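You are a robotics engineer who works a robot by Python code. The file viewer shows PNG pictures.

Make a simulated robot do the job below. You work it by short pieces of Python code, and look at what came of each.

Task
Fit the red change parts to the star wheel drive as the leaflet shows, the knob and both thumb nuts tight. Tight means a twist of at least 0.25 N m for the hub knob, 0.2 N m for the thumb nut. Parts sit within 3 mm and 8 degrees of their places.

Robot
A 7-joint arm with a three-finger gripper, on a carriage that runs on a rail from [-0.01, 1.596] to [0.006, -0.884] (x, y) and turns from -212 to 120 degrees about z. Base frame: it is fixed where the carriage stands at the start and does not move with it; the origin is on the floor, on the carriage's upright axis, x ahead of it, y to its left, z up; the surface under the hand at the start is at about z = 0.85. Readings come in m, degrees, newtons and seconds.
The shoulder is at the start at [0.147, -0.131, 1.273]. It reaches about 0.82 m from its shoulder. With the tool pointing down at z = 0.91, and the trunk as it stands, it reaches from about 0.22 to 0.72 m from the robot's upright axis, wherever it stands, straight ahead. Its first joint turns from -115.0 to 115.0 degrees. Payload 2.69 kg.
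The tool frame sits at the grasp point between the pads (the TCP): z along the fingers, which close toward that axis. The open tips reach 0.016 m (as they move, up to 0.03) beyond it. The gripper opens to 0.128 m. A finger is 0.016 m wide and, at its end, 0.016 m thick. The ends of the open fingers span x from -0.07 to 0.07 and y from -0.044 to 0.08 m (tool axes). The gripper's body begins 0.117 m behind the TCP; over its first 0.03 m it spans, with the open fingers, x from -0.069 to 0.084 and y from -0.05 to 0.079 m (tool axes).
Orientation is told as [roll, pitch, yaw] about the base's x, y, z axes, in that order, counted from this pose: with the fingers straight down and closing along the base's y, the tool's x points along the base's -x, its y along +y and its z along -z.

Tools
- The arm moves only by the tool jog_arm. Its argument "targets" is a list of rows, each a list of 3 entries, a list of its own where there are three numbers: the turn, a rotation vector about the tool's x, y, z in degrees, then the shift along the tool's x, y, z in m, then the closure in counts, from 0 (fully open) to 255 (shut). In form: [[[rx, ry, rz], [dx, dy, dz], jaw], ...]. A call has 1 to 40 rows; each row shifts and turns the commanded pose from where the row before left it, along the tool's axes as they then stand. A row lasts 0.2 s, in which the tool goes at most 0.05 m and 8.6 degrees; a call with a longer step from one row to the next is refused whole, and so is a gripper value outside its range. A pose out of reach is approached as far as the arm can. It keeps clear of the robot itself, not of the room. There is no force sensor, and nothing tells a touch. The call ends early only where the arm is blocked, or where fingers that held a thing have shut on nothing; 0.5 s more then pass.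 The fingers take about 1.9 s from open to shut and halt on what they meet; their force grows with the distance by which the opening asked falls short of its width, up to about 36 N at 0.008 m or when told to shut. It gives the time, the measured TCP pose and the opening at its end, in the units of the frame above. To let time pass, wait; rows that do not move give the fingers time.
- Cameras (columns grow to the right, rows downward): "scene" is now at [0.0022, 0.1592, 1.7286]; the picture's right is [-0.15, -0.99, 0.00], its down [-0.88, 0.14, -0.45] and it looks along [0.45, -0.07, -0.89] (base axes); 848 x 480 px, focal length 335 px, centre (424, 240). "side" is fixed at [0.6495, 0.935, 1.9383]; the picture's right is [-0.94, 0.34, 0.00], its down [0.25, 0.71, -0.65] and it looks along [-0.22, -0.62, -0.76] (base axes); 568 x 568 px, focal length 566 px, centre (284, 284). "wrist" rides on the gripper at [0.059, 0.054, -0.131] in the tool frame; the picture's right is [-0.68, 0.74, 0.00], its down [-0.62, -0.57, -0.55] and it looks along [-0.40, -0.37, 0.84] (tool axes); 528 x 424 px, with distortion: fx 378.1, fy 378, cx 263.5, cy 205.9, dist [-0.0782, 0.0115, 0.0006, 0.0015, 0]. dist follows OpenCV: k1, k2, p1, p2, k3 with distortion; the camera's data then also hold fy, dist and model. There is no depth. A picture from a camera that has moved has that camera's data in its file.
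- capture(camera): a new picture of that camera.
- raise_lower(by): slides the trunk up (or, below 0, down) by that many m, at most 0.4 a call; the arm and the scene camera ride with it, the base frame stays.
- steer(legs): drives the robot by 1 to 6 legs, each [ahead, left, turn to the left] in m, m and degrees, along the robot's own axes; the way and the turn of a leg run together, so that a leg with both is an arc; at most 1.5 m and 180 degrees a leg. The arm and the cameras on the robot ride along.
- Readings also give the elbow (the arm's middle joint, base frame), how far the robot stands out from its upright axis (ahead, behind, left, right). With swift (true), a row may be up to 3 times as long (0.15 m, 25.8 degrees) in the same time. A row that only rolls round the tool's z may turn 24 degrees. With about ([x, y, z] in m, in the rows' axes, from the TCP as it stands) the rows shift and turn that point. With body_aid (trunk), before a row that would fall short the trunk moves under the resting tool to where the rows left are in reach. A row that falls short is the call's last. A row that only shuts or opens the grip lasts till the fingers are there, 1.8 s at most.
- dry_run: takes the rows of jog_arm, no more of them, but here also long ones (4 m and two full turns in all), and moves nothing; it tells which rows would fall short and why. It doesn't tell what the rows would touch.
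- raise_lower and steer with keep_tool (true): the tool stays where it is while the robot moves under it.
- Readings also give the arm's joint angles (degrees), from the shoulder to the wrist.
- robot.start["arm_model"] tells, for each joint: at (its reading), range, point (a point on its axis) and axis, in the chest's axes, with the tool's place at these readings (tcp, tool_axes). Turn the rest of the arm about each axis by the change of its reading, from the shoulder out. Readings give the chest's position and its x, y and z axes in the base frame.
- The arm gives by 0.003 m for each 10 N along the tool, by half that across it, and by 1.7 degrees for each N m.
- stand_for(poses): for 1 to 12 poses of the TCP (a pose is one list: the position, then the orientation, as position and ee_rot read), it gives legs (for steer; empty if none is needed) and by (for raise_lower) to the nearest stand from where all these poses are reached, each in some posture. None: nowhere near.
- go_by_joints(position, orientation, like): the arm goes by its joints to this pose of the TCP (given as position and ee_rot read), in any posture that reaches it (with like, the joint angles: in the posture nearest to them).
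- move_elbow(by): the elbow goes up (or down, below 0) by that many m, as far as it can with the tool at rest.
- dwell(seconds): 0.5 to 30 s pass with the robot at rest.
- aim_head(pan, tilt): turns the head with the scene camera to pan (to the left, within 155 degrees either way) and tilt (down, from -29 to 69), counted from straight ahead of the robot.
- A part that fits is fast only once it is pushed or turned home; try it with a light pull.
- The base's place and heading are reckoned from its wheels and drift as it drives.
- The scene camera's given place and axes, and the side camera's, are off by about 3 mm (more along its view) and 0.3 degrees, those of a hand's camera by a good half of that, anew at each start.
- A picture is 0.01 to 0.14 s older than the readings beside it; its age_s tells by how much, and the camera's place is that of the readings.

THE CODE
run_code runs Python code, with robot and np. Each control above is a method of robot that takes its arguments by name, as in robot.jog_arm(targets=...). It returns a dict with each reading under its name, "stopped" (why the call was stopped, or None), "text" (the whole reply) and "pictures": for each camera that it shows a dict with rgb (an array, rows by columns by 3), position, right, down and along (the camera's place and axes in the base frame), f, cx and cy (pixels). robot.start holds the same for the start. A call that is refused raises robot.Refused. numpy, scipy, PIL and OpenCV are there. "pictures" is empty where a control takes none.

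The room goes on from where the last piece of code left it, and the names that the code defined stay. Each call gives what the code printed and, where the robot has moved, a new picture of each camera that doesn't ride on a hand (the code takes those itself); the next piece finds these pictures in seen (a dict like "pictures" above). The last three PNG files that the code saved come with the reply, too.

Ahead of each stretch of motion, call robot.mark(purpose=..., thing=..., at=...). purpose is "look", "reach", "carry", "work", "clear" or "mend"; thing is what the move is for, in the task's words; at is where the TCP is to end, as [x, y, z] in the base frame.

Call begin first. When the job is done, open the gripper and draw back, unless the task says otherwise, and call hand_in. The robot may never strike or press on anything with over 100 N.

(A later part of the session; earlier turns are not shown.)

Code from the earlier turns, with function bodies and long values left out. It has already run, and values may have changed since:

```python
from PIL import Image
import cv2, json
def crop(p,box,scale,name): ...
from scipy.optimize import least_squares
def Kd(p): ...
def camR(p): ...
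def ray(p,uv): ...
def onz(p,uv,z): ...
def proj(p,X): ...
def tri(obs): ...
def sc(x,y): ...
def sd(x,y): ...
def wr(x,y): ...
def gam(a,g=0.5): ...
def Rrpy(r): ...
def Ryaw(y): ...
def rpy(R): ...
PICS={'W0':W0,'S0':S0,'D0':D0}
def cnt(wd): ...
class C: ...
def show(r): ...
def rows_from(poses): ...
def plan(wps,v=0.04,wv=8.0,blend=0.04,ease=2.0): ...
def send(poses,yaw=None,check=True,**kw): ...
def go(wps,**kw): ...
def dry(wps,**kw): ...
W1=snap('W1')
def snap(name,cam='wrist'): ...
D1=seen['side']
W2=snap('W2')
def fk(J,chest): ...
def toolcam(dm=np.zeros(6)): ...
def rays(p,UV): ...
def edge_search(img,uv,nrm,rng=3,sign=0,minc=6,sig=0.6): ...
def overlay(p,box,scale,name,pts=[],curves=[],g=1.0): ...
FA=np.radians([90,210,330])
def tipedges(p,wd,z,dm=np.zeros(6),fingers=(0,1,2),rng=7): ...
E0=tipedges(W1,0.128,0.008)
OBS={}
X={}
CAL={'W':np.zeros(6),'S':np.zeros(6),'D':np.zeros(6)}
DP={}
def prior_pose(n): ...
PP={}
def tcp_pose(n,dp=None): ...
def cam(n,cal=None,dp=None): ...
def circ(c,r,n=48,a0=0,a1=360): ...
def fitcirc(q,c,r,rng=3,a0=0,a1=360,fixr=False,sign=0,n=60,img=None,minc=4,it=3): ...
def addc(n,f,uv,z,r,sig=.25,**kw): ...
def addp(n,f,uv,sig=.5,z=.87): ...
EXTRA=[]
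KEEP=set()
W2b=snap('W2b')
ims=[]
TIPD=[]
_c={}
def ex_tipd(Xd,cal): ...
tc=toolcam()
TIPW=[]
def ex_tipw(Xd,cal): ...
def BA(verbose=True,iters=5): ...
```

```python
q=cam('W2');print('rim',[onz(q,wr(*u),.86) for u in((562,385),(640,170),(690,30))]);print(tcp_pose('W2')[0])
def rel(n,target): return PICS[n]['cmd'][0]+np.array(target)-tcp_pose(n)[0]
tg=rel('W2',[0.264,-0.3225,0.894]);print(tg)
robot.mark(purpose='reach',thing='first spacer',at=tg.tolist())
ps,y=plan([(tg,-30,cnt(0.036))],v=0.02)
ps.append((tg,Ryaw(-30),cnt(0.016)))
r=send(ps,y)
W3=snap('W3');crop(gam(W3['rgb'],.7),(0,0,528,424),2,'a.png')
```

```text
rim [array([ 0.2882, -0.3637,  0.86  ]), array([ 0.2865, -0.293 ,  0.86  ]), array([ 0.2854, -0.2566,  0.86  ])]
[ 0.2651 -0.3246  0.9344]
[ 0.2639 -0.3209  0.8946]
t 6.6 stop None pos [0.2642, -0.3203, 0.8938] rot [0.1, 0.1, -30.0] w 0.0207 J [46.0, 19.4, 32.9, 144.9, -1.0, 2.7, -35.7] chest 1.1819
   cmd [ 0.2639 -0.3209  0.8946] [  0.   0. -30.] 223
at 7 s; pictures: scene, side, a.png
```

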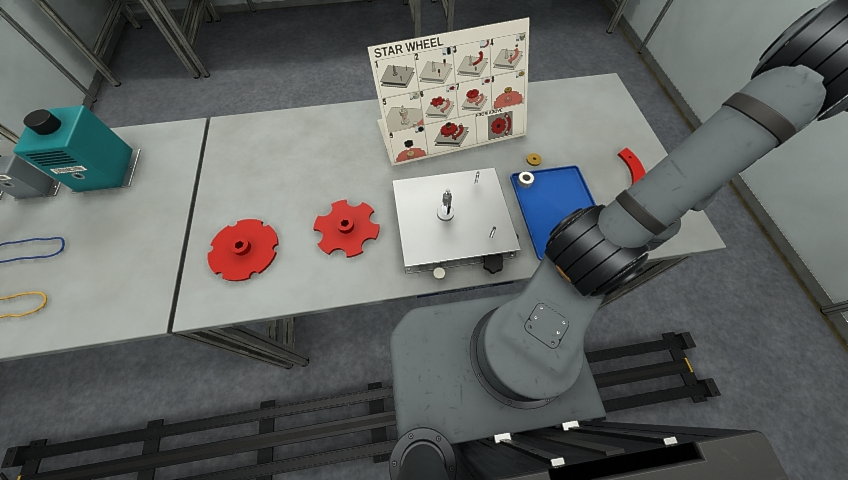

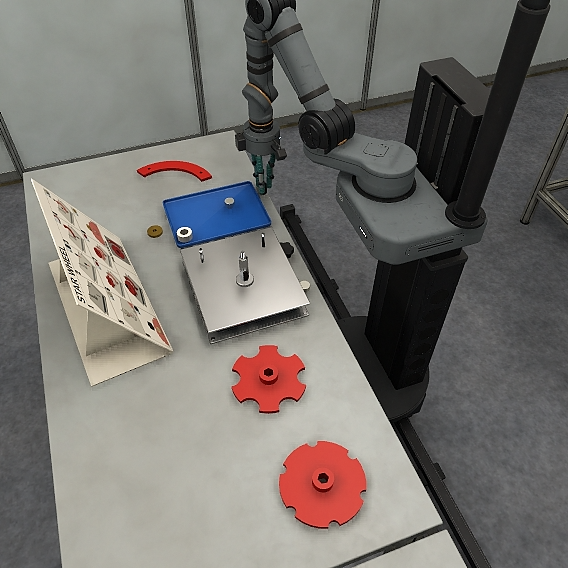

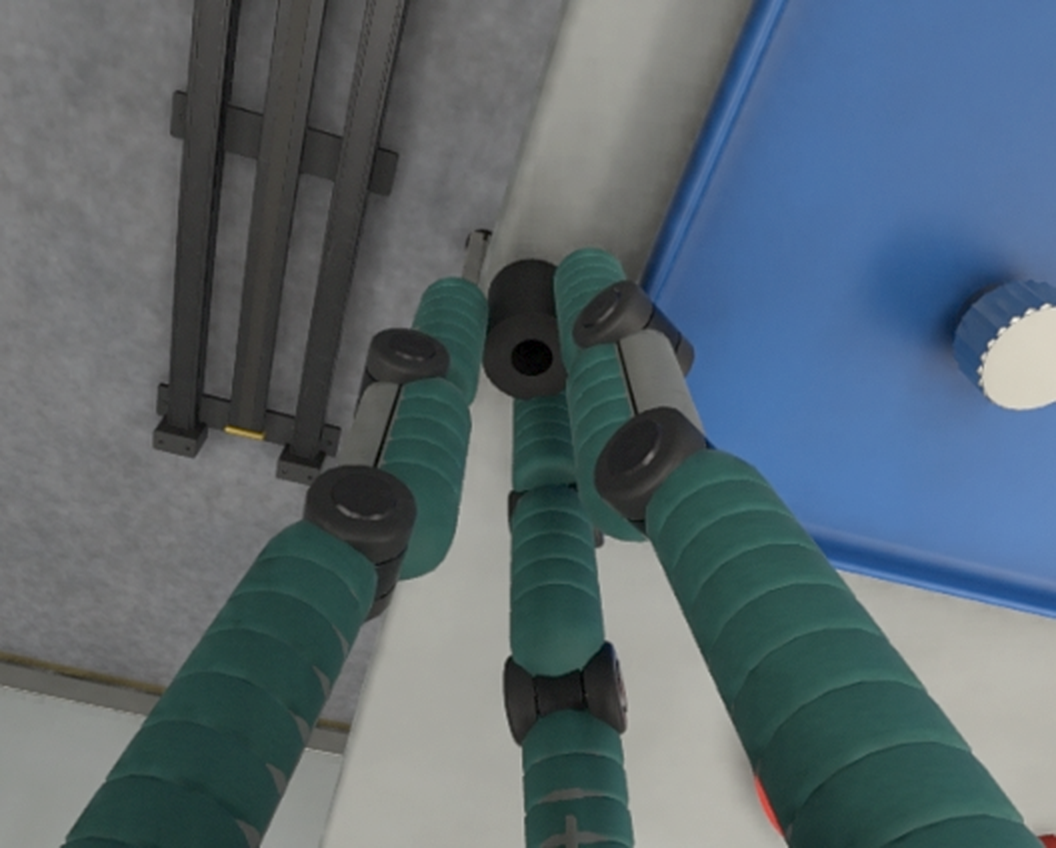

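```python
robot.mark(purpose='carry',thing='first spacer',at=[0.51,-0.058,0.945])
r=go([(C.p+[0.005,0.005,0.09],-25,C.jaw),([0.51,-0.058,1.03],45,C.jaw)],blend=0.06)
W4=snap('W4');S4=snap('S4','scene');crop(W4,(0,0,528,424),2.5,'a.png');crop(W4,(215,70,315,210),8,'b.png')
```

```text
t 9.7 stop None pos [0.5085, -0.0572, 1.0282] rot [-0.1, 0.0, 45.0] w 0.0207 J [7.2, 0.1, 15.0, 121.1, -13.5, 51.1, -65.9] chest 1.182
   cmd [ 0.51  -0.058  1.03 ] [ 0.  0. 45.] 223
at 10 s; pictures: scene, side, a.png, b.png
```

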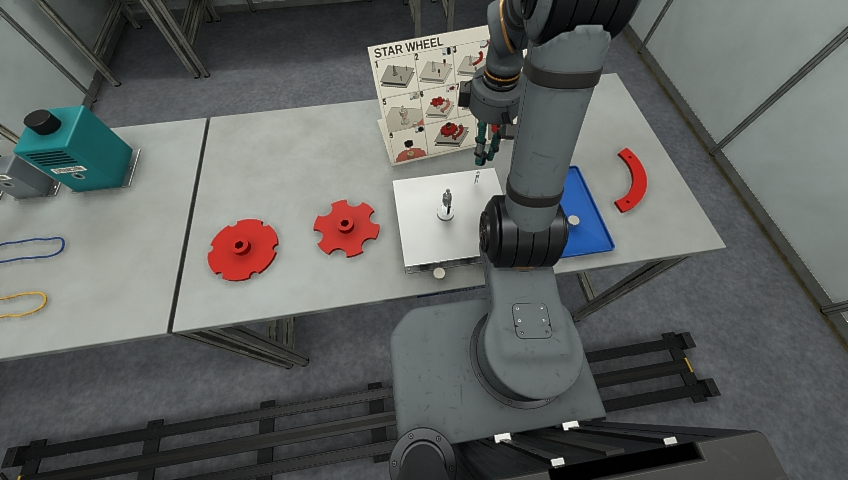

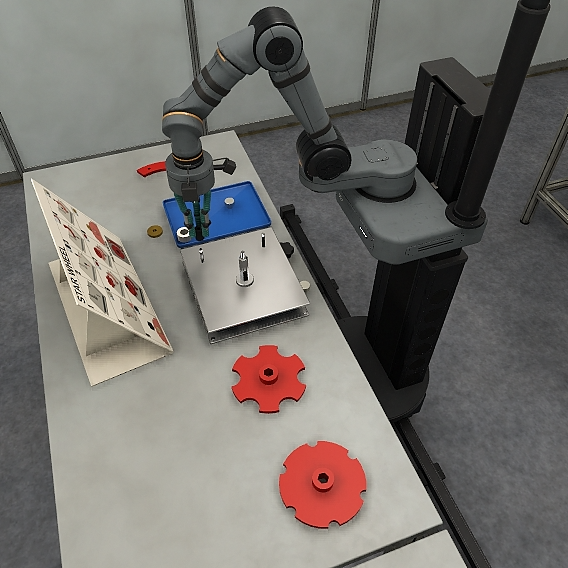

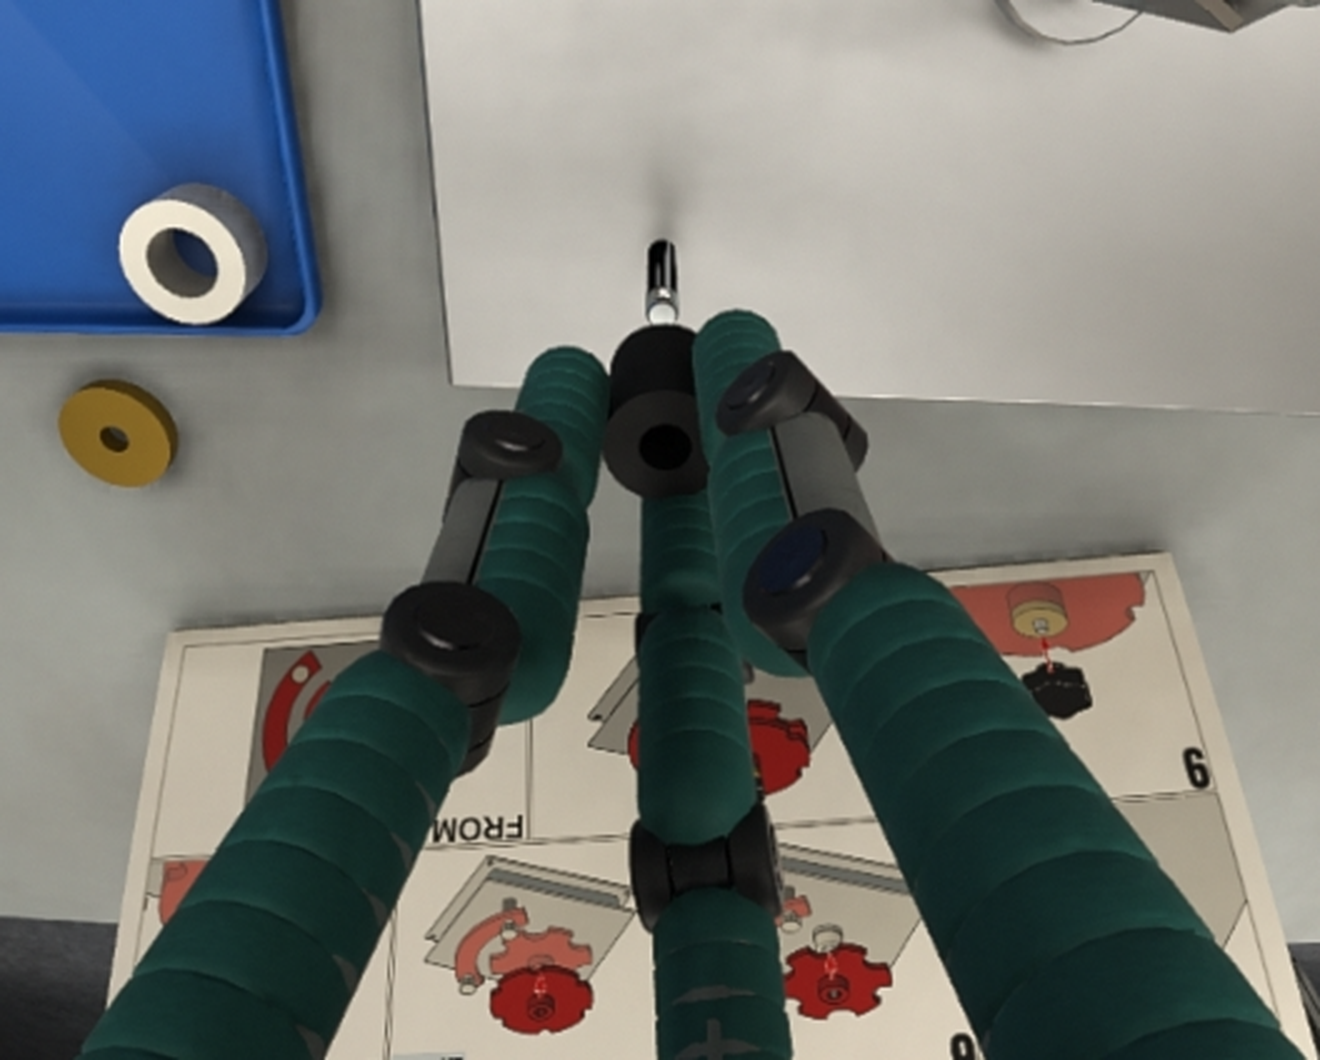

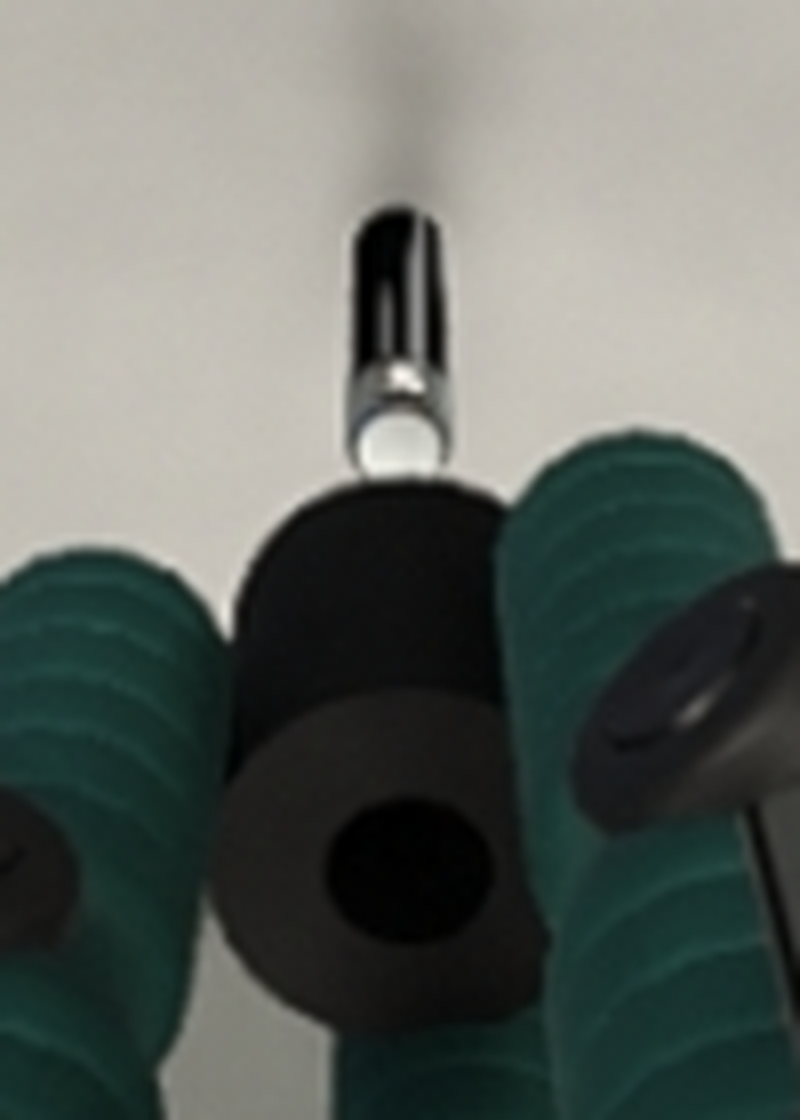

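```python
def w25(x,y): return (x/2.5-.5,y/2.5-.5)
def cr(box,sc_,x,y): return (box[0]+x/sc_-.5,box[1]+y/sc_-.5)
b=(215,70)
es=[]
es.append(addc('W4','stud far top',cr(b,8,401,448),.946,.003,sign=-1,rng=1.2,a0=70,a1=290,sig=.3))
es.append(addc('W4','stud far bot',cr(b,8,398,250),.90,.004,sign=1,rng=1.5,a0=95,a1=265,sig=.3,fixr=True))
es.append(addc('W4','washer',w25(114,437),.859,.005,sign=0,rng=1.5))
es.append(addc('W4','collar',w25(183,261),.876,.019,sign=-1,rng=3))
addp('W4','c far right',w25(452,385),.4)
addc('W3','nut tray',None,.879,.0135,sign=-1,a0=110,a1=270,sig=.4)
tc=toolcam(CAL['W']);tc['rgb']=W4['rgb']
c,r_,e,m=fitcirc(tc,[0,0,.014],.0045,sign=1);print('bore',c,r_,m);es.append(e)
c,r_,e,m=fitcirc(tc,[0,0,.044],.011,sign=1,a0=-20,a1=65,fixr=True);print('bottom',c,r_,m);es.append(e)
overlay(W4,(0,50,330,220),4,'a.png',pts=es)
def ex_vert(Xd,cal):
    o=[]
    for a,b_ in(('stud far top','stud far bot'),('stud near top','stud near bot'),('shaft top','shaft base')): o+=list((Xd[a]-Xd[b_])[:2]/1e-4)
    for a in('stud near bot','c far left','c far right','c near left','c near right'): o.append((Xd[a][2]-Xd['stud far bot'][2])/2e-4)
    return np.array(o)
EXTRA[2:]=[ex_vert]
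BA();print(tcp_pose('W4')[0],rpy(tcp_pose('W4')[1]),PP['W4'][0])
```

```text
W4 stud far top [ 0.5124 -0.0573  0.946 ] r 0.0029 res 0.09 n 60
W4 stud far bot [ 0.5123 -0.0573  0.9   ] r 0.0040 res 0.09 n 60
W4 washer [ 0.6018 -0.2574  0.859 ] r 0.0054 res 0.08 n 60
W4 collar [ 0.5278 -0.207   0.876 ] r 0.0200 res 0.08 n 60
W3 nut tray [ 0.3765 -0.288   0.8787] r 0.0135 res 0.08 n 39
bore [-0.0009 -0.0001  0.014 ] 0.0045985533587289745 0.012178792884401206
bottom [-0.0009 -0.0002  0.044 ] 0.011 0.09711473922348327
chi2 23.0 n 77
W [0.48 0.14 0.39] [ 0.1   -0.154  0.079] sd [0.33 0.33 0.41]
S [ 1.55 -1.58  3.03] [-0.04  -0.146  0.14 ] sd [2.34 2.23 2.89]
D [-0.37  0.23  4.01] [-0.172  0.244  0.07 ] sd [2.5  3.22 3.03]
c far left       [0.5525 0.1586 0.8999] [1.24 1.3  1.4 ] 2 {}
c far right      [ 0.555  -0.1195  0.8998] [0.85 0.67 1.39] 3 {}
c near left      [0.3043 0.1556 0.8999] [1.14 1.25 1.4 ] 2 {}
c near right     [ 0.3074 -0.1218  0.8999] [0.96 1.25 1.4 ] 2 {}
collar           [ 0.5272 -0.207   0.8767] [0.86 1.21 2.07] 3 {}
g1               [ 0.3976 -0.4415  0.8405] [ 5.68  4.74 14.32] 2 {}
g2               [ 0.4234 -0.43    0.8601] [ 5.9   4.04 12.54] 2 {}
g3               [ 0.5815 -0.5078  0.8606] [ 8.42  5.12 10.37] 2 {}
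g4               [ 0.6043 -0.5414  0.8571] [ 8.89  5.84 10.41] 2 {}
guide hole far   [ 0.564  -0.5348  0.8611] [1.23 1.41 1.83] 3 {}
guide hole near  [ 0.4179 -0.4627  0.8615] [0.89 1.01 1.75] 3 {}
knob             [ 0.2888 -0.0546  0.8784] [2.06 3.09 4.74] 2 {}
nut tray         [ 0.3765 -0.2883  0.8786] [0.59 0.48 0.92] 6 {}
nut2             [0.2861 0.078  0.8749] [2.06 2.71 4.54] 2 {}
shaft base       [0.4292 0.0393 0.9093] [0.9  1.14 1.94] 2 {}
shaft top        [0.4293 0.0393 1.0039] [0.9  1.14 1.77] 2 {}
spacer1 top      [ 0.264  -0.3219  0.8819] [0.39 0.52 1.11] 4 {}
stud far bot     [ 0.512  -0.0575  0.8999] [0.68 0.5  1.39] 3 {}
stud far top     [ 0.512  -0.0575  0.9461] [0.69 0.5  1.37] 3 {}
stud near bot    [ 0.3494 -0.0596  0.8999] [1.5 1.9 1.4] 2 {}
stud near top    [ 0.3494 -0.0596  0.9448] [1.5  1.91 3.61] 2 {}
washer           [ 0.6019 -0.2583  0.8582] [0.81 0.77 1.01] 5 {}
wheel1 top       [0.454 0.294 0.881] [1.31 1.53 2.45] 2 {}
wheel2 top       [0.4304 0.5534 0.8814] [1.61 1.8  2.98] 2 {}
[ 0.5086 -0.0577  1.029 ] [-0.0979 -0.0091 45.1262] [ 0.5088 -0.0575  1.029 ]
at 10 s; pictures: a.png
```

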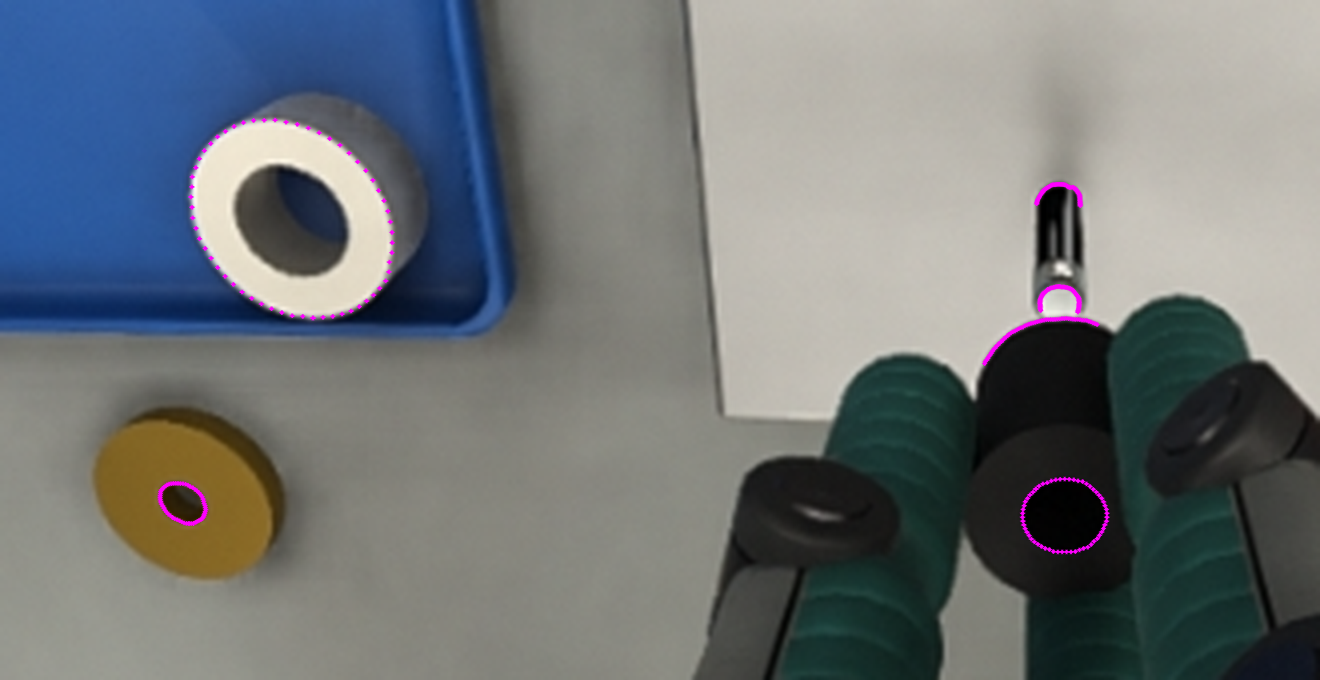

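```python
t,R=tcp_pose('W4');hold=np.array([-0.0007,0.0001,0.0437])
tg=rel('W4',X['stud far top']+[0,0,0.003]-R@hold);print(tg)
r=go([(np.r_[tg[:2],tg[2]+0.015],45,C.jaw),(tg,45,C.jaw)],v=0.02)
W5=snap('W5')
e=addc('W5','stud far bot',None,.90,.004,sign=1,rng=2.5,a0=95,a1=265,sig=.3,fixr=True)
def intool(n,f,z=None):
    q=cam(n);P=onz(q,OBS[n,f][0],X[f][2] if z is None else z);t,R=tcp_pose(n);return R.T@(P-t)
print('stud in tool',intool('W5','stud far bot'),tcp_pose('W5')[0])
overlay(W5,(215,70,315,210),8,'b.png',pts=[e]);crop(W5,(0,0,528,424),2,'a.png')
```

```text
[ 0.513  -0.0583  0.9938]
t 10.7 stop None pos [0.5123, -0.0594, 0.9932] rot [-0.1, 0.1, 45.0] w 0.0207 J [7.0, 0.6, 20.5, 123.4, -11.0, 41.9, -63.5] chest 1.182
   cmd [ 0.513  -0.0583  0.9938] [ 0.  0. 45.] 223
W5 stud far bot [ 0.5122 -0.0573  0.8999] r 0.0040 res 0.10 n 60
stud in tool [-0.0012  0.0014  0.0945] [ 0.5123 -0.059   0.9944]
at 11 s; pictures: scene, side, b.png, a.png
```

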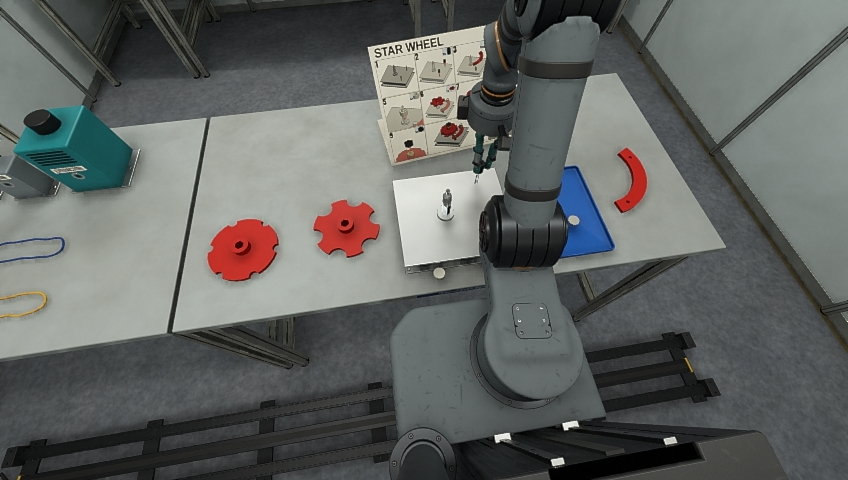

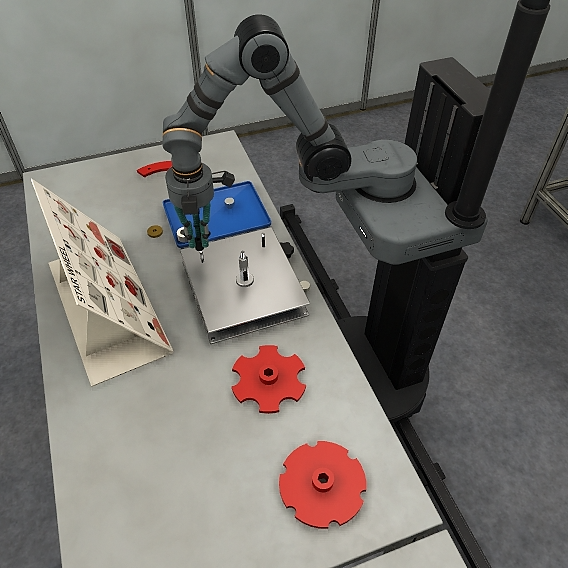

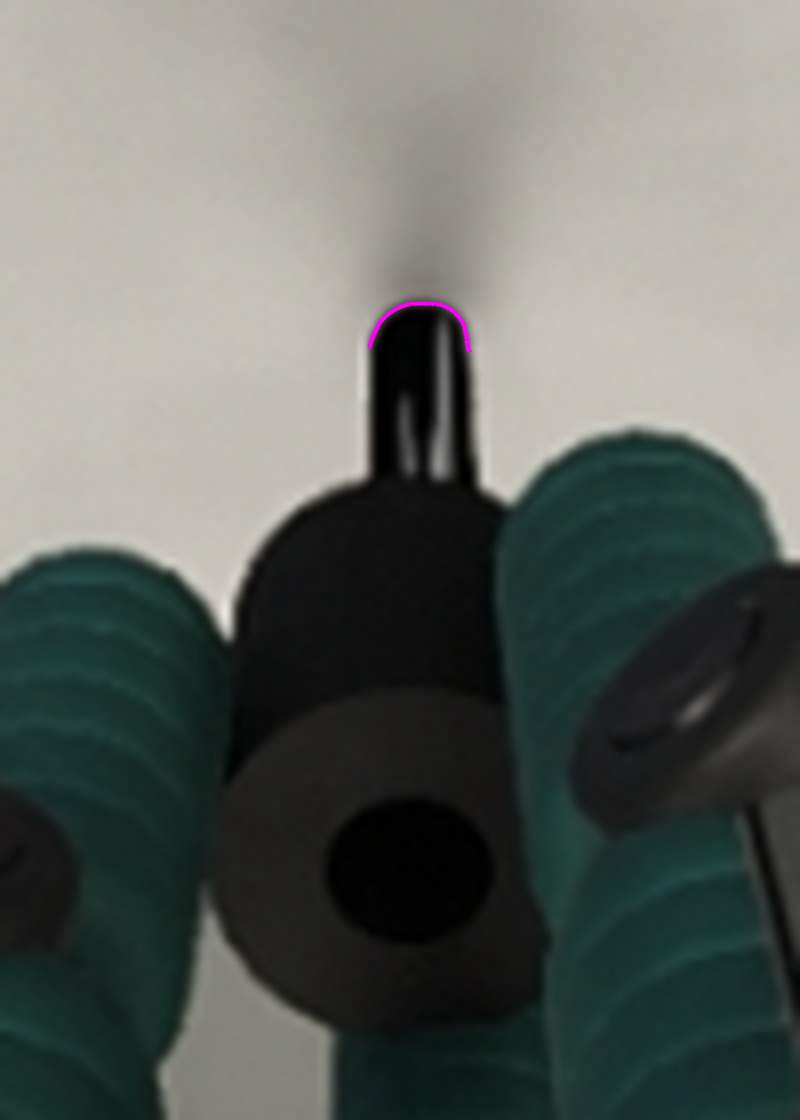

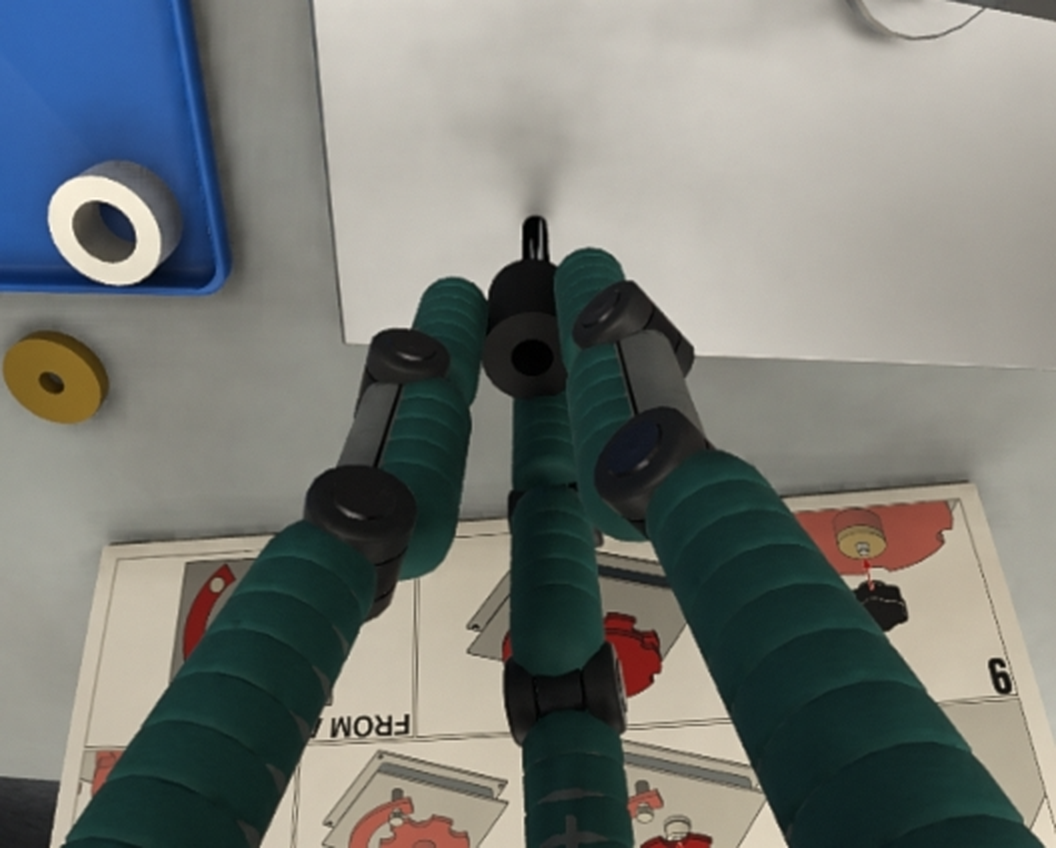

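```python
addc('W5','washer',None,.859,.005,sign=0,rng=2);addc('W5','collar',None,.876,.02,sign=-1,rng=3)
t,R=tcp_pose('W5');d=R@(intool('W5','stud far bot')-hold);print(d)
tg=C.p+[d[0],d[1],-0.003]
r=go([(tg,45,C.jaw)],v=0.01,ease=1)
W6=snap('W6')
e=addc('W6','stud far bot',None,.90,.004,sign=1,rng=2.5,a0=95,a1=265,sig=.3,fixr=True)
print('stud in tool',intool('W6','stud far bot'),tcp_pose('W6')[0],tcp_pose('W6')[1]@(intool('W6','stud far bot')-hold))
addc('W6','washer',None,.859,.005,sign=0,rng=2);addc('W6','collar',None,.876,.02,sign=-1,rng=3)
BA(['stud far bot','collar'])
for n in('W4','W5','W6'):
    rd=PICS[n]['rd'];print(n,tcp_pose(n)[0],(tcp_pose(n)[0]-PICS[n]['cmd'][0])*1e3,fk(rd['joint angles'],np.array([0,0,1.183]))[0])
```

```text
W5 washer [ 0.6015 -0.2592  0.8582] r 0.0054 res 0.02 n 60
W5 collar [ 0.5267 -0.2072  0.8767] r 0.0200 res 0.08 n 60
[-0.0005  0.0012 -0.0508]
t 11.4 stop None pos [0.5112, -0.0566, 0.9885] rot [-0.1, 0.1, 45.0] w 0.0207 J [6.7, 0.7, 20.9, 123.9, -10.8, 40.8, -62.7] chest 1.182
   cmd [ 0.5124 -0.0571  0.9908] [ 0.  0. 45.] 223
W6 stud far bot [ 0.5112 -0.0572  0.8999] r 0.0040 res 0.09 n 60
stud in tool [-0.     -0.0002  0.0891] [ 0.5111 -0.0569  0.989 ] [-0.0003 -0.0008 -0.0454]
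W6 washer [ 0.5997 -0.2574  0.8582] r 0.0054 res 0.06 n 60
W6 collar [ 0.5255 -0.2058  0.8767] r 0.0198 res 0.09 n 60
chi2 37.8 n 89
W [0.39 0.11 0.42] [ 0.117 -0.12   0.05 ] sd [0.33 0.33 0.41]
S [ 1.62 -1.66  3.03] [-0.038 -0.127  0.14 ] sd [2.34 2.22 2.85]
D [-0.61 -0.27  3.61] [-0.166  0.271  0.089] sd [2.5 3.1 3. ]
collar           [ 0.5271 -0.2074  0.8755] [0.79 1.13 1.86] 5 {}
stud far bot     [ 0.5118 -0.0574  0.9001] [0.6  0.35 1.34] 5 {}
W4 [ 0.5083 -0.0576  1.029 ] [-1.6886  0.4054 -0.9743] [ 0.5088 -0.0574  1.0278]
W5 [ 0.5123 -0.0589  0.9937] [-0.6527 -0.6167 -0.0807] [ 0.5125 -0.0592  0.9921]
W6 [ 0.5116 -0.057   0.9898] [-0.8608  0.0798 -1.0318] [ 0.512  -0.0575  0.9886]
at 11 s; pictures: scene, side
```

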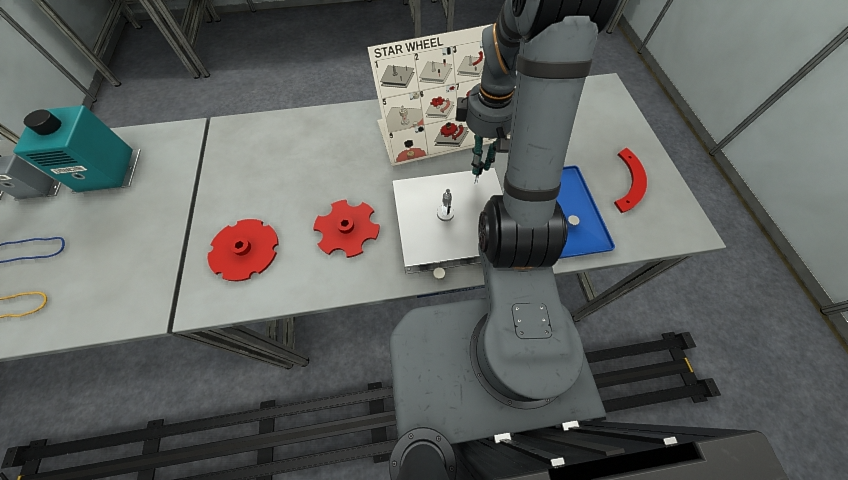

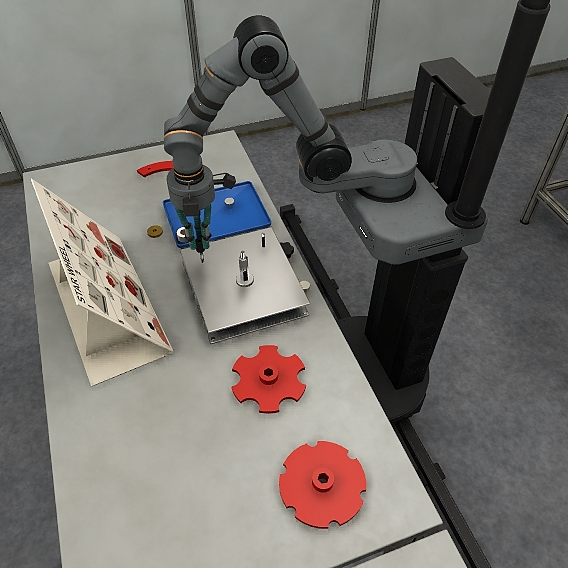

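```python
def bore(n,z=.014,r=.0045,c=(0,0),**kw):
    tc=toolcam(CAL['W']);tc['rgb']=PICS[n]['rgb'];kw.setdefault('sign',1);c,r_,e,m=fitcirc(tc,[c[0],c[1],z],r,**kw);print(n,'held',c,round(r_,5),round(m,2),len(e));return c,r_
b0=bore('W6')[0]
r=go([([0.5124,-0.0578,0.983],45,C.jaw)],v=0.005,ease=1)
W7=snap('W7');b1=bore('W7')[0]
if abs(tcp_pose('W7')[0][2]-C.p[2]+.0007)<0.002 and np.linalg.norm(b1-b0)<0.0005:
    r=go([([0.5124,-0.0578,0.9445],45,C.jaw)],v=0.012,ease=1.5)
    W8=snap('W8');bore('W8');crop(gam(W8['rgb'],.7),(0,0,528,424),2,'a.png')
```

```text
W6 held [-0.0009 -0.0001  0.014 ] 0.00461 0.0 60
t 12.1 stop None pos [0.5122, -0.0568, 0.9829] rot [-0.1, 0.1, 45.0] w 0.0207 J [6.7, 0.7, 21.9, 124.3, -10.3, 39.2, -62.5] chest 1.1821
   cmd [ 0.5124 -0.0578  0.983 ] [ 0.  0. 45.] 223
W7 held [-0.0009 -0.0001  0.014 ] 0.0046 0.1 60
t 13.3 stop None pos [0.511, -0.0596, 0.9439] rot [-0.1, 0.1, 45.0] w 0.0211 J [6.5, 1.3, 28.5, 126.2, -7.6, 29.3, -60.1] chest 1.182
   cmd [ 0.5124 -0.0578  0.9445] [ 0.  0. 45.] 223
W8 held [-0.0014 -0.0003  0.014 ] 0.00465 0.1 45
at 13 s; pictures: scene, side, a.png
```

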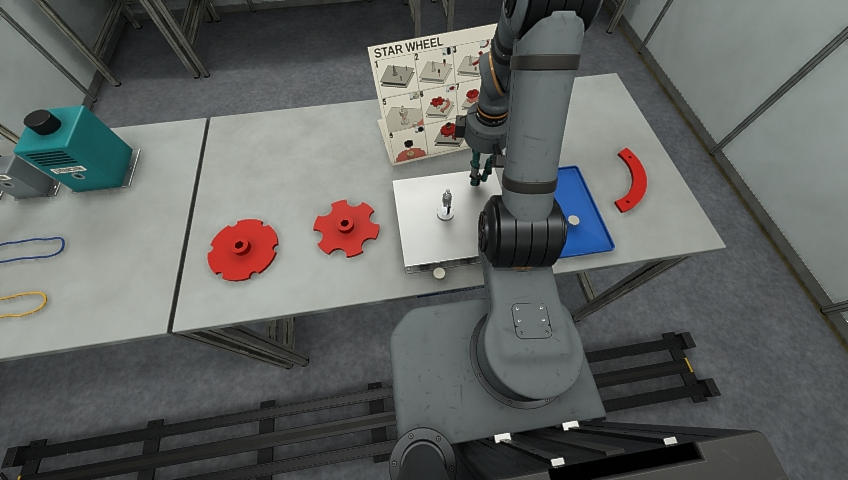

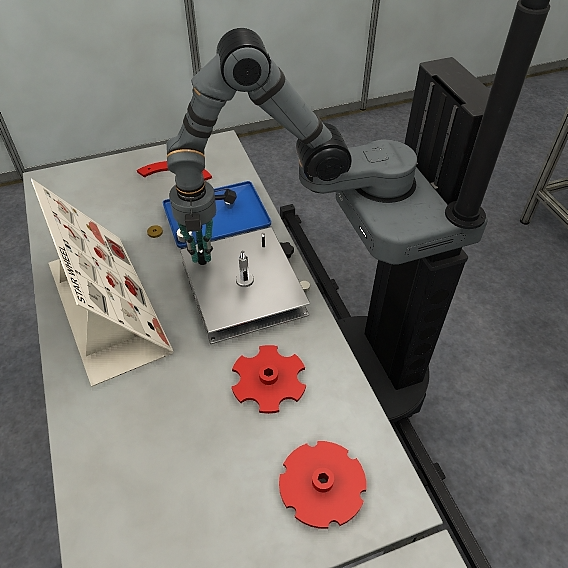

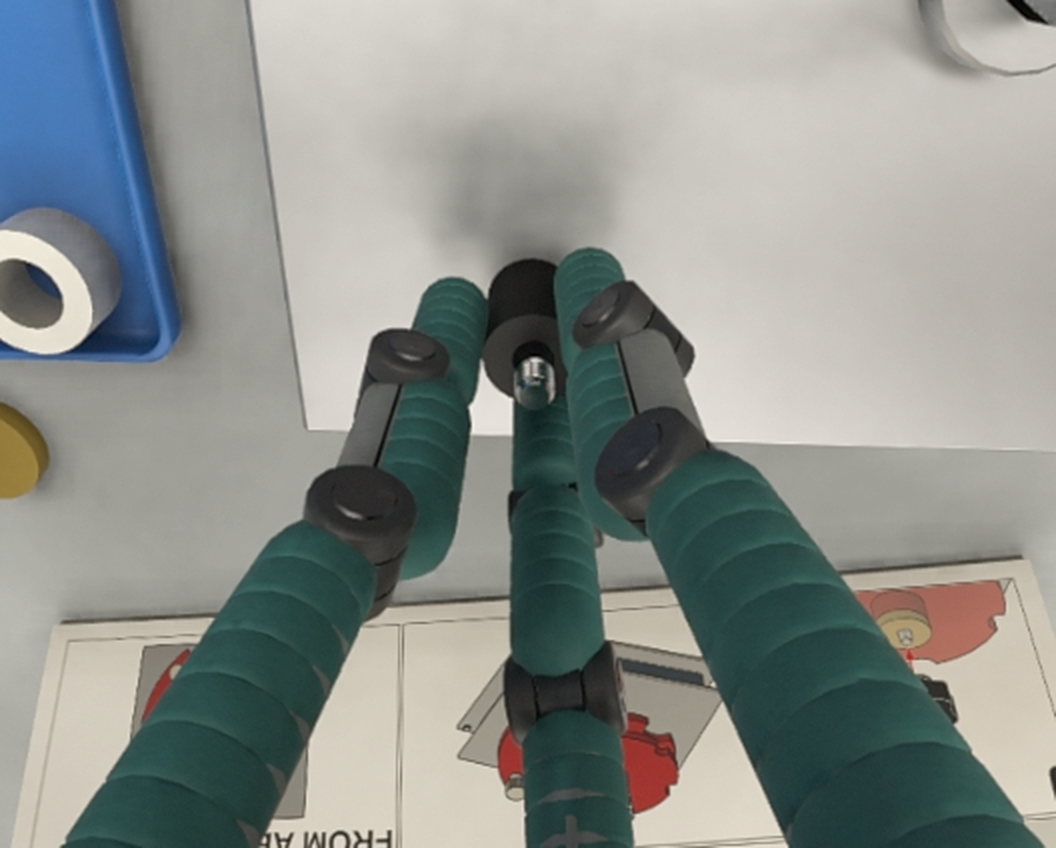

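```python
print(onz(cam('S0'),cr((420,235),12,1064,235),.88))
robot.mark(purpose='clear',thing='first spacer',at=[0.512,-0.058,0.99])
r=send([(C.p.copy(),C.R,cnt(0.032))])
robot.mark(purpose='reach',thing='second spacer',at=[0.345,-0.137,0.893])
r=go([(C.p+[0,0,0.06],45,C.jaw),([0.345,-0.14,0.995],60,C.jaw),([0.345,-0.14,0.96],60,C.jaw)],blend=[0.025,0.04])
W9=snap('W9');crop(gam(W9['rgb'],.7),(0,0,528,424),2.5,'a.png')
```

```text
[ 0.3509 -0.1341  0.88  ]
t 14.1 stop None pos [0.5126, -0.0578, 0.9437] rot [0.0, 0.1, 45.0] w 0.0321 J [6.4, 1.2, 28.6, 126.0, -7.7, 29.5, -60.0] chest 1.182
   cmd [ 0.5124 -0.0578  0.9445] [ 0.  0. 45.] 191
t 17.1 stop None pos [0.3443, -0.1402, 0.9599] rot [-0.3, 0.0, 60.1] w 0.0321 J [65.4, -66.3, 15.7, 145.8, -5.6, 21.1, -64.3] chest 1.1815
   cmd [ 0.345 -0.14   0.96 ] [ 0.  0. 60.] 191
at 17 s; pictures: scene, side, a.png
```

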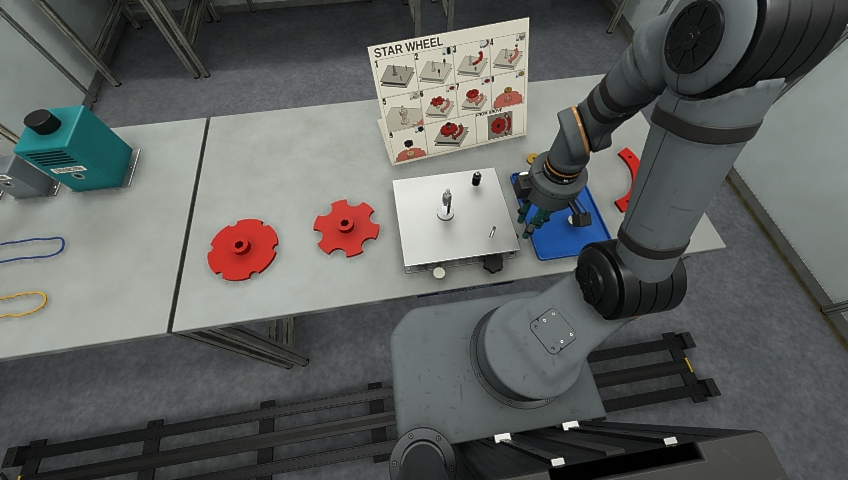

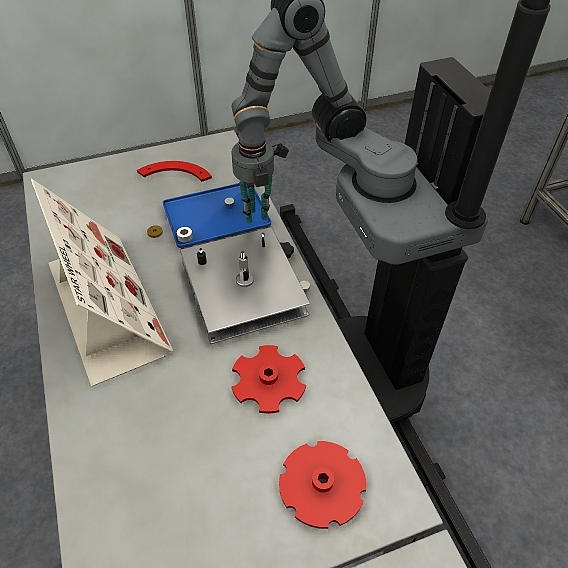

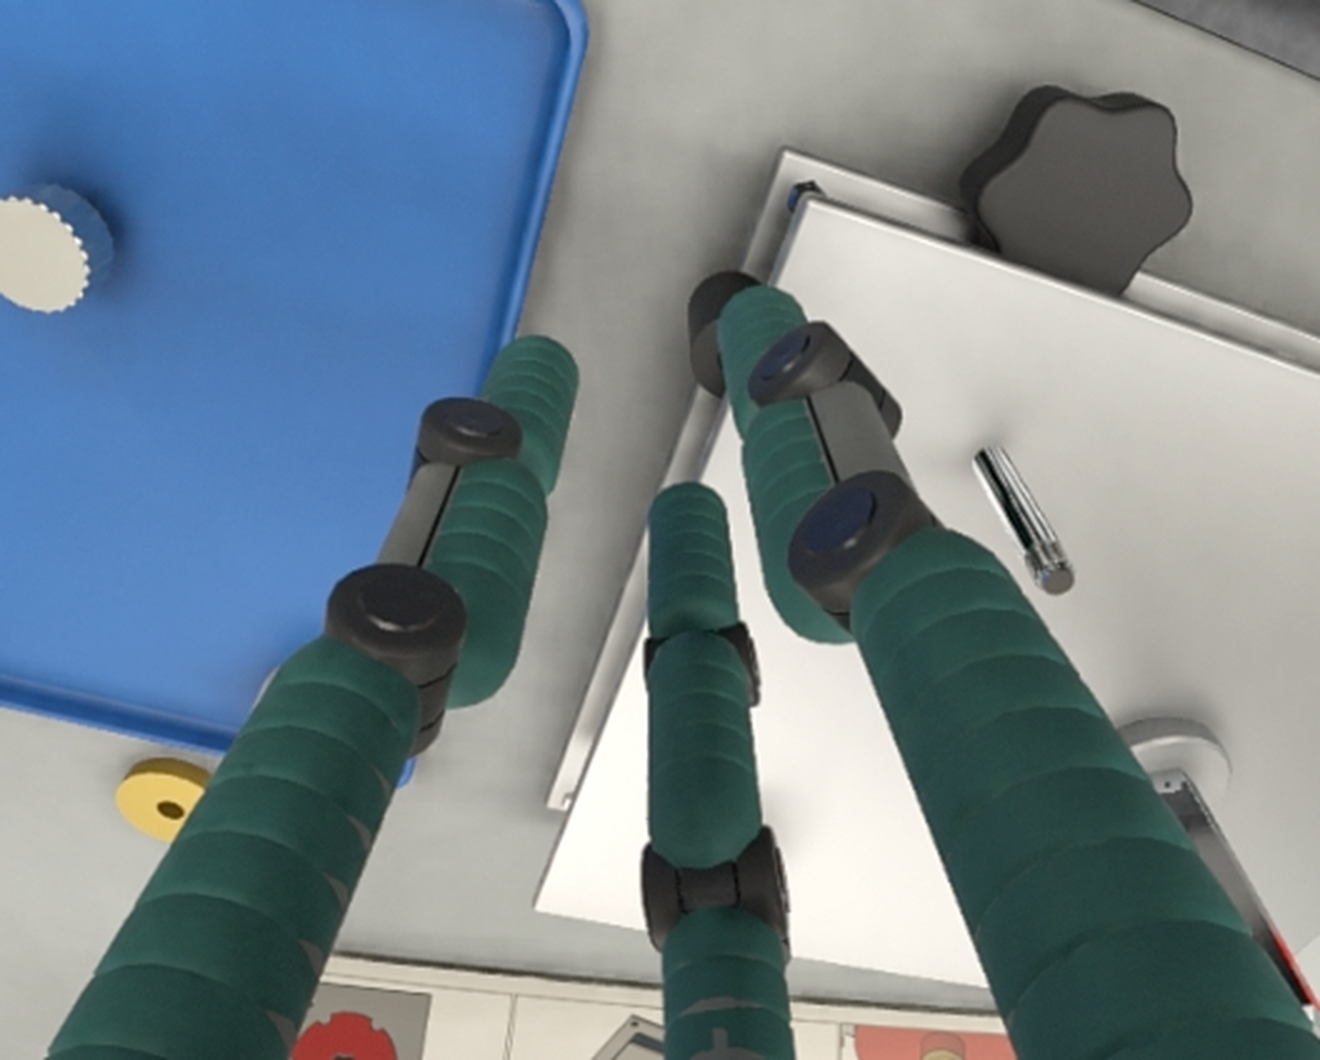

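```python
es=[]
es.append(addc('W9','stud near top',w25(1057,580),.946,.003,sign=0,rng=1.2,sig=.4))
es.append(addc('W9','stud near bot',w25(990,463),.90,.004,sign=1,rng=1.5,a0=150,a1=320,sig=.4,fixr=True))
es.append(addc('W9','washer',w25(171,811),.858,.0054,sign=1,rng=1.5))
addp('W9','c far right',w25(534,909),.4);addp('W9','c near right',w25(808,199),.6)
es.append(addc('W9','shaft base',None,.908,.022,sign=0,rng=3,a0=60,a1=230,sig=.6))
OBS.pop(('W9','shaft base'))
BA()
q=cam('W9')
for z in(.854,.855,.856,.858):print('base corners',onz(q,w25(784,150),z),onz(q,w25(549,808),z))
for z in(.85,.856):
    c,r_,e,m=fitcirc(q,onz(q,w25(733,312),z),.011,sign=1,a0=170,a1=280,fixr=True);print('sp2 bottom',c,m);es.append(e)
    c,r_,e,m=fitcirc(q,c+[0,0,.03],.011,sign=1,a0=295,a1=355,fixr=True);print('sp2 top',c,m);es.append(e)
overlay(W9,(250,50,370,190),9,'a.png',pts=es,g=.7)
overlay(W9,(370,160,528,350),6,'b.png',pts=es,g=1)
overlay(W9,(370,20,500,140),9,'c.png',g=.6)
```

```text
W9 stud near top [ 0.3511 -0.0562  0.946 ] r 0.0033 res 0.19 n 59
W9 stud near bot [ 0.3505 -0.0565  0.9   ] r 0.0040 res 0.30 n 51
W9 washer [ 0.605  -0.2586  0.858 ] r 0.0053 res 0.10 n 60
W9 shaft base [0.4297 0.0397 0.9094] r 0.0205 res 0.14 n 49
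chi2 46.8 n 99
W [ 0.56 -0.05  0.3 ] [ 0.052 -0.136 -0.014] sd [0.3  0.3  0.39]
S [ 1.66 -1.59  2.84] [-0.026 -0.143  0.136] sd [2.28 2.15 2.79]
D [-0.72 -0.95  3.27] [-0.161  0.283  0.09 ] sd [2.43 2.75 2.98]
c far left       [0.5518 0.1588 0.9008] [1.13 1.2  0.8 ] 2 {}
c far right      [ 0.5542 -0.1191  0.9007] [0.63 0.45 0.76] 4 {}
c near left      [0.304  0.1558 0.9008] [1.04 1.13 0.8 ] 2 {}
c near right     [ 0.3067 -0.1213  0.9008] [0.47 0.46 0.79] 3 {}
collar           [ 0.5269 -0.2069  0.8763] [0.75 1.08 1.79] 5 {}
g1               [ 0.3974 -0.4407  0.8412] [ 5.67  4.7  14.29] 2 {}
g2               [ 0.4232 -0.4292  0.8607] [ 5.89  3.99 12.52] 2 {}
g3               [ 0.5812 -0.5066  0.8611] [ 8.41  5.06 10.35] 2 {}
g4               [ 0.604  -0.5401  0.8576] [ 8.88  5.78 10.39] 2 {}
guide hole far   [ 0.5635 -0.5335  0.8619] [1.18 1.27 1.75] 3 {}
guide hole near  [ 0.4176 -0.4618  0.8622] [0.86 0.91 1.7 ] 3 {}
knob             [ 0.2885 -0.0542  0.8792] [2.02 3.04 4.66] 2 {}
nut tray         [ 0.3762 -0.2878  0.879 ] [0.54 0.41 0.87] 6 {}
nut2             [0.2858 0.0782 0.8758] [2.   2.65 4.41] 2 {}
shaft base       [0.4288 0.0396 0.91  ] [0.82 1.04 1.72] 2 {}
shaft top        [0.4288 0.0396 1.0045] [0.82 1.04 1.56] 2 {}
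spacer1 top      [ 0.2639 -0.3216  0.8824] [0.36 0.46 1.08] 4 {}
stud far bot     [ 0.5116 -0.0574  0.9008] [0.46 0.34 0.77] 5 {}
stud far top     [ 0.5116 -0.0574  0.9464] [0.47 0.35 0.96] 3 {}
stud near bot    [ 0.3495 -0.0575  0.9008] [0.5  0.52 0.79] 3 {}
stud near top    [ 0.3495 -0.0576  0.9472] [0.5  0.52 0.78] 3 {}
washer           [ 0.6007 -0.2574  0.8595] [0.62 0.62 0.73] 8 {}
wheel1 top       [0.4535 0.294  0.882 ] [1.2  1.42 2.08] 2 {}
wheel2 top       [0.4299 0.553  0.8826] [1.46 1.65 2.5 ] 2 {}
base corners [ 0.3071 -0.1207  0.854 ] [ 0.5583 -0.1175  0.854 ]
base corners [ 0.307  -0.1209  0.855 ] [ 0.5571 -0.1177  0.855 ]
base corners [ 0.3068 -0.1211  0.856 ] [ 0.5558 -0.1179  0.856 ]
base corners [ 0.3064 -0.1215  0.858 ] [ 0.5534 -0.1183  0.858 ]
sp2 bottom [ 0.3513 -0.1187  0.85  ] 0.018169868120039515
sp2 top [ 0.352  -0.1186  0.88  ] 0.05428905320848576
sp2 bottom [ 0.3494 -0.1197  0.856 ] 0.048200945465243554
sp2 top [ 0.3493 -0.1197  0.886 ] 0.09588425479437697
at 17 s; pictures: a.png, b.png, c.png
```

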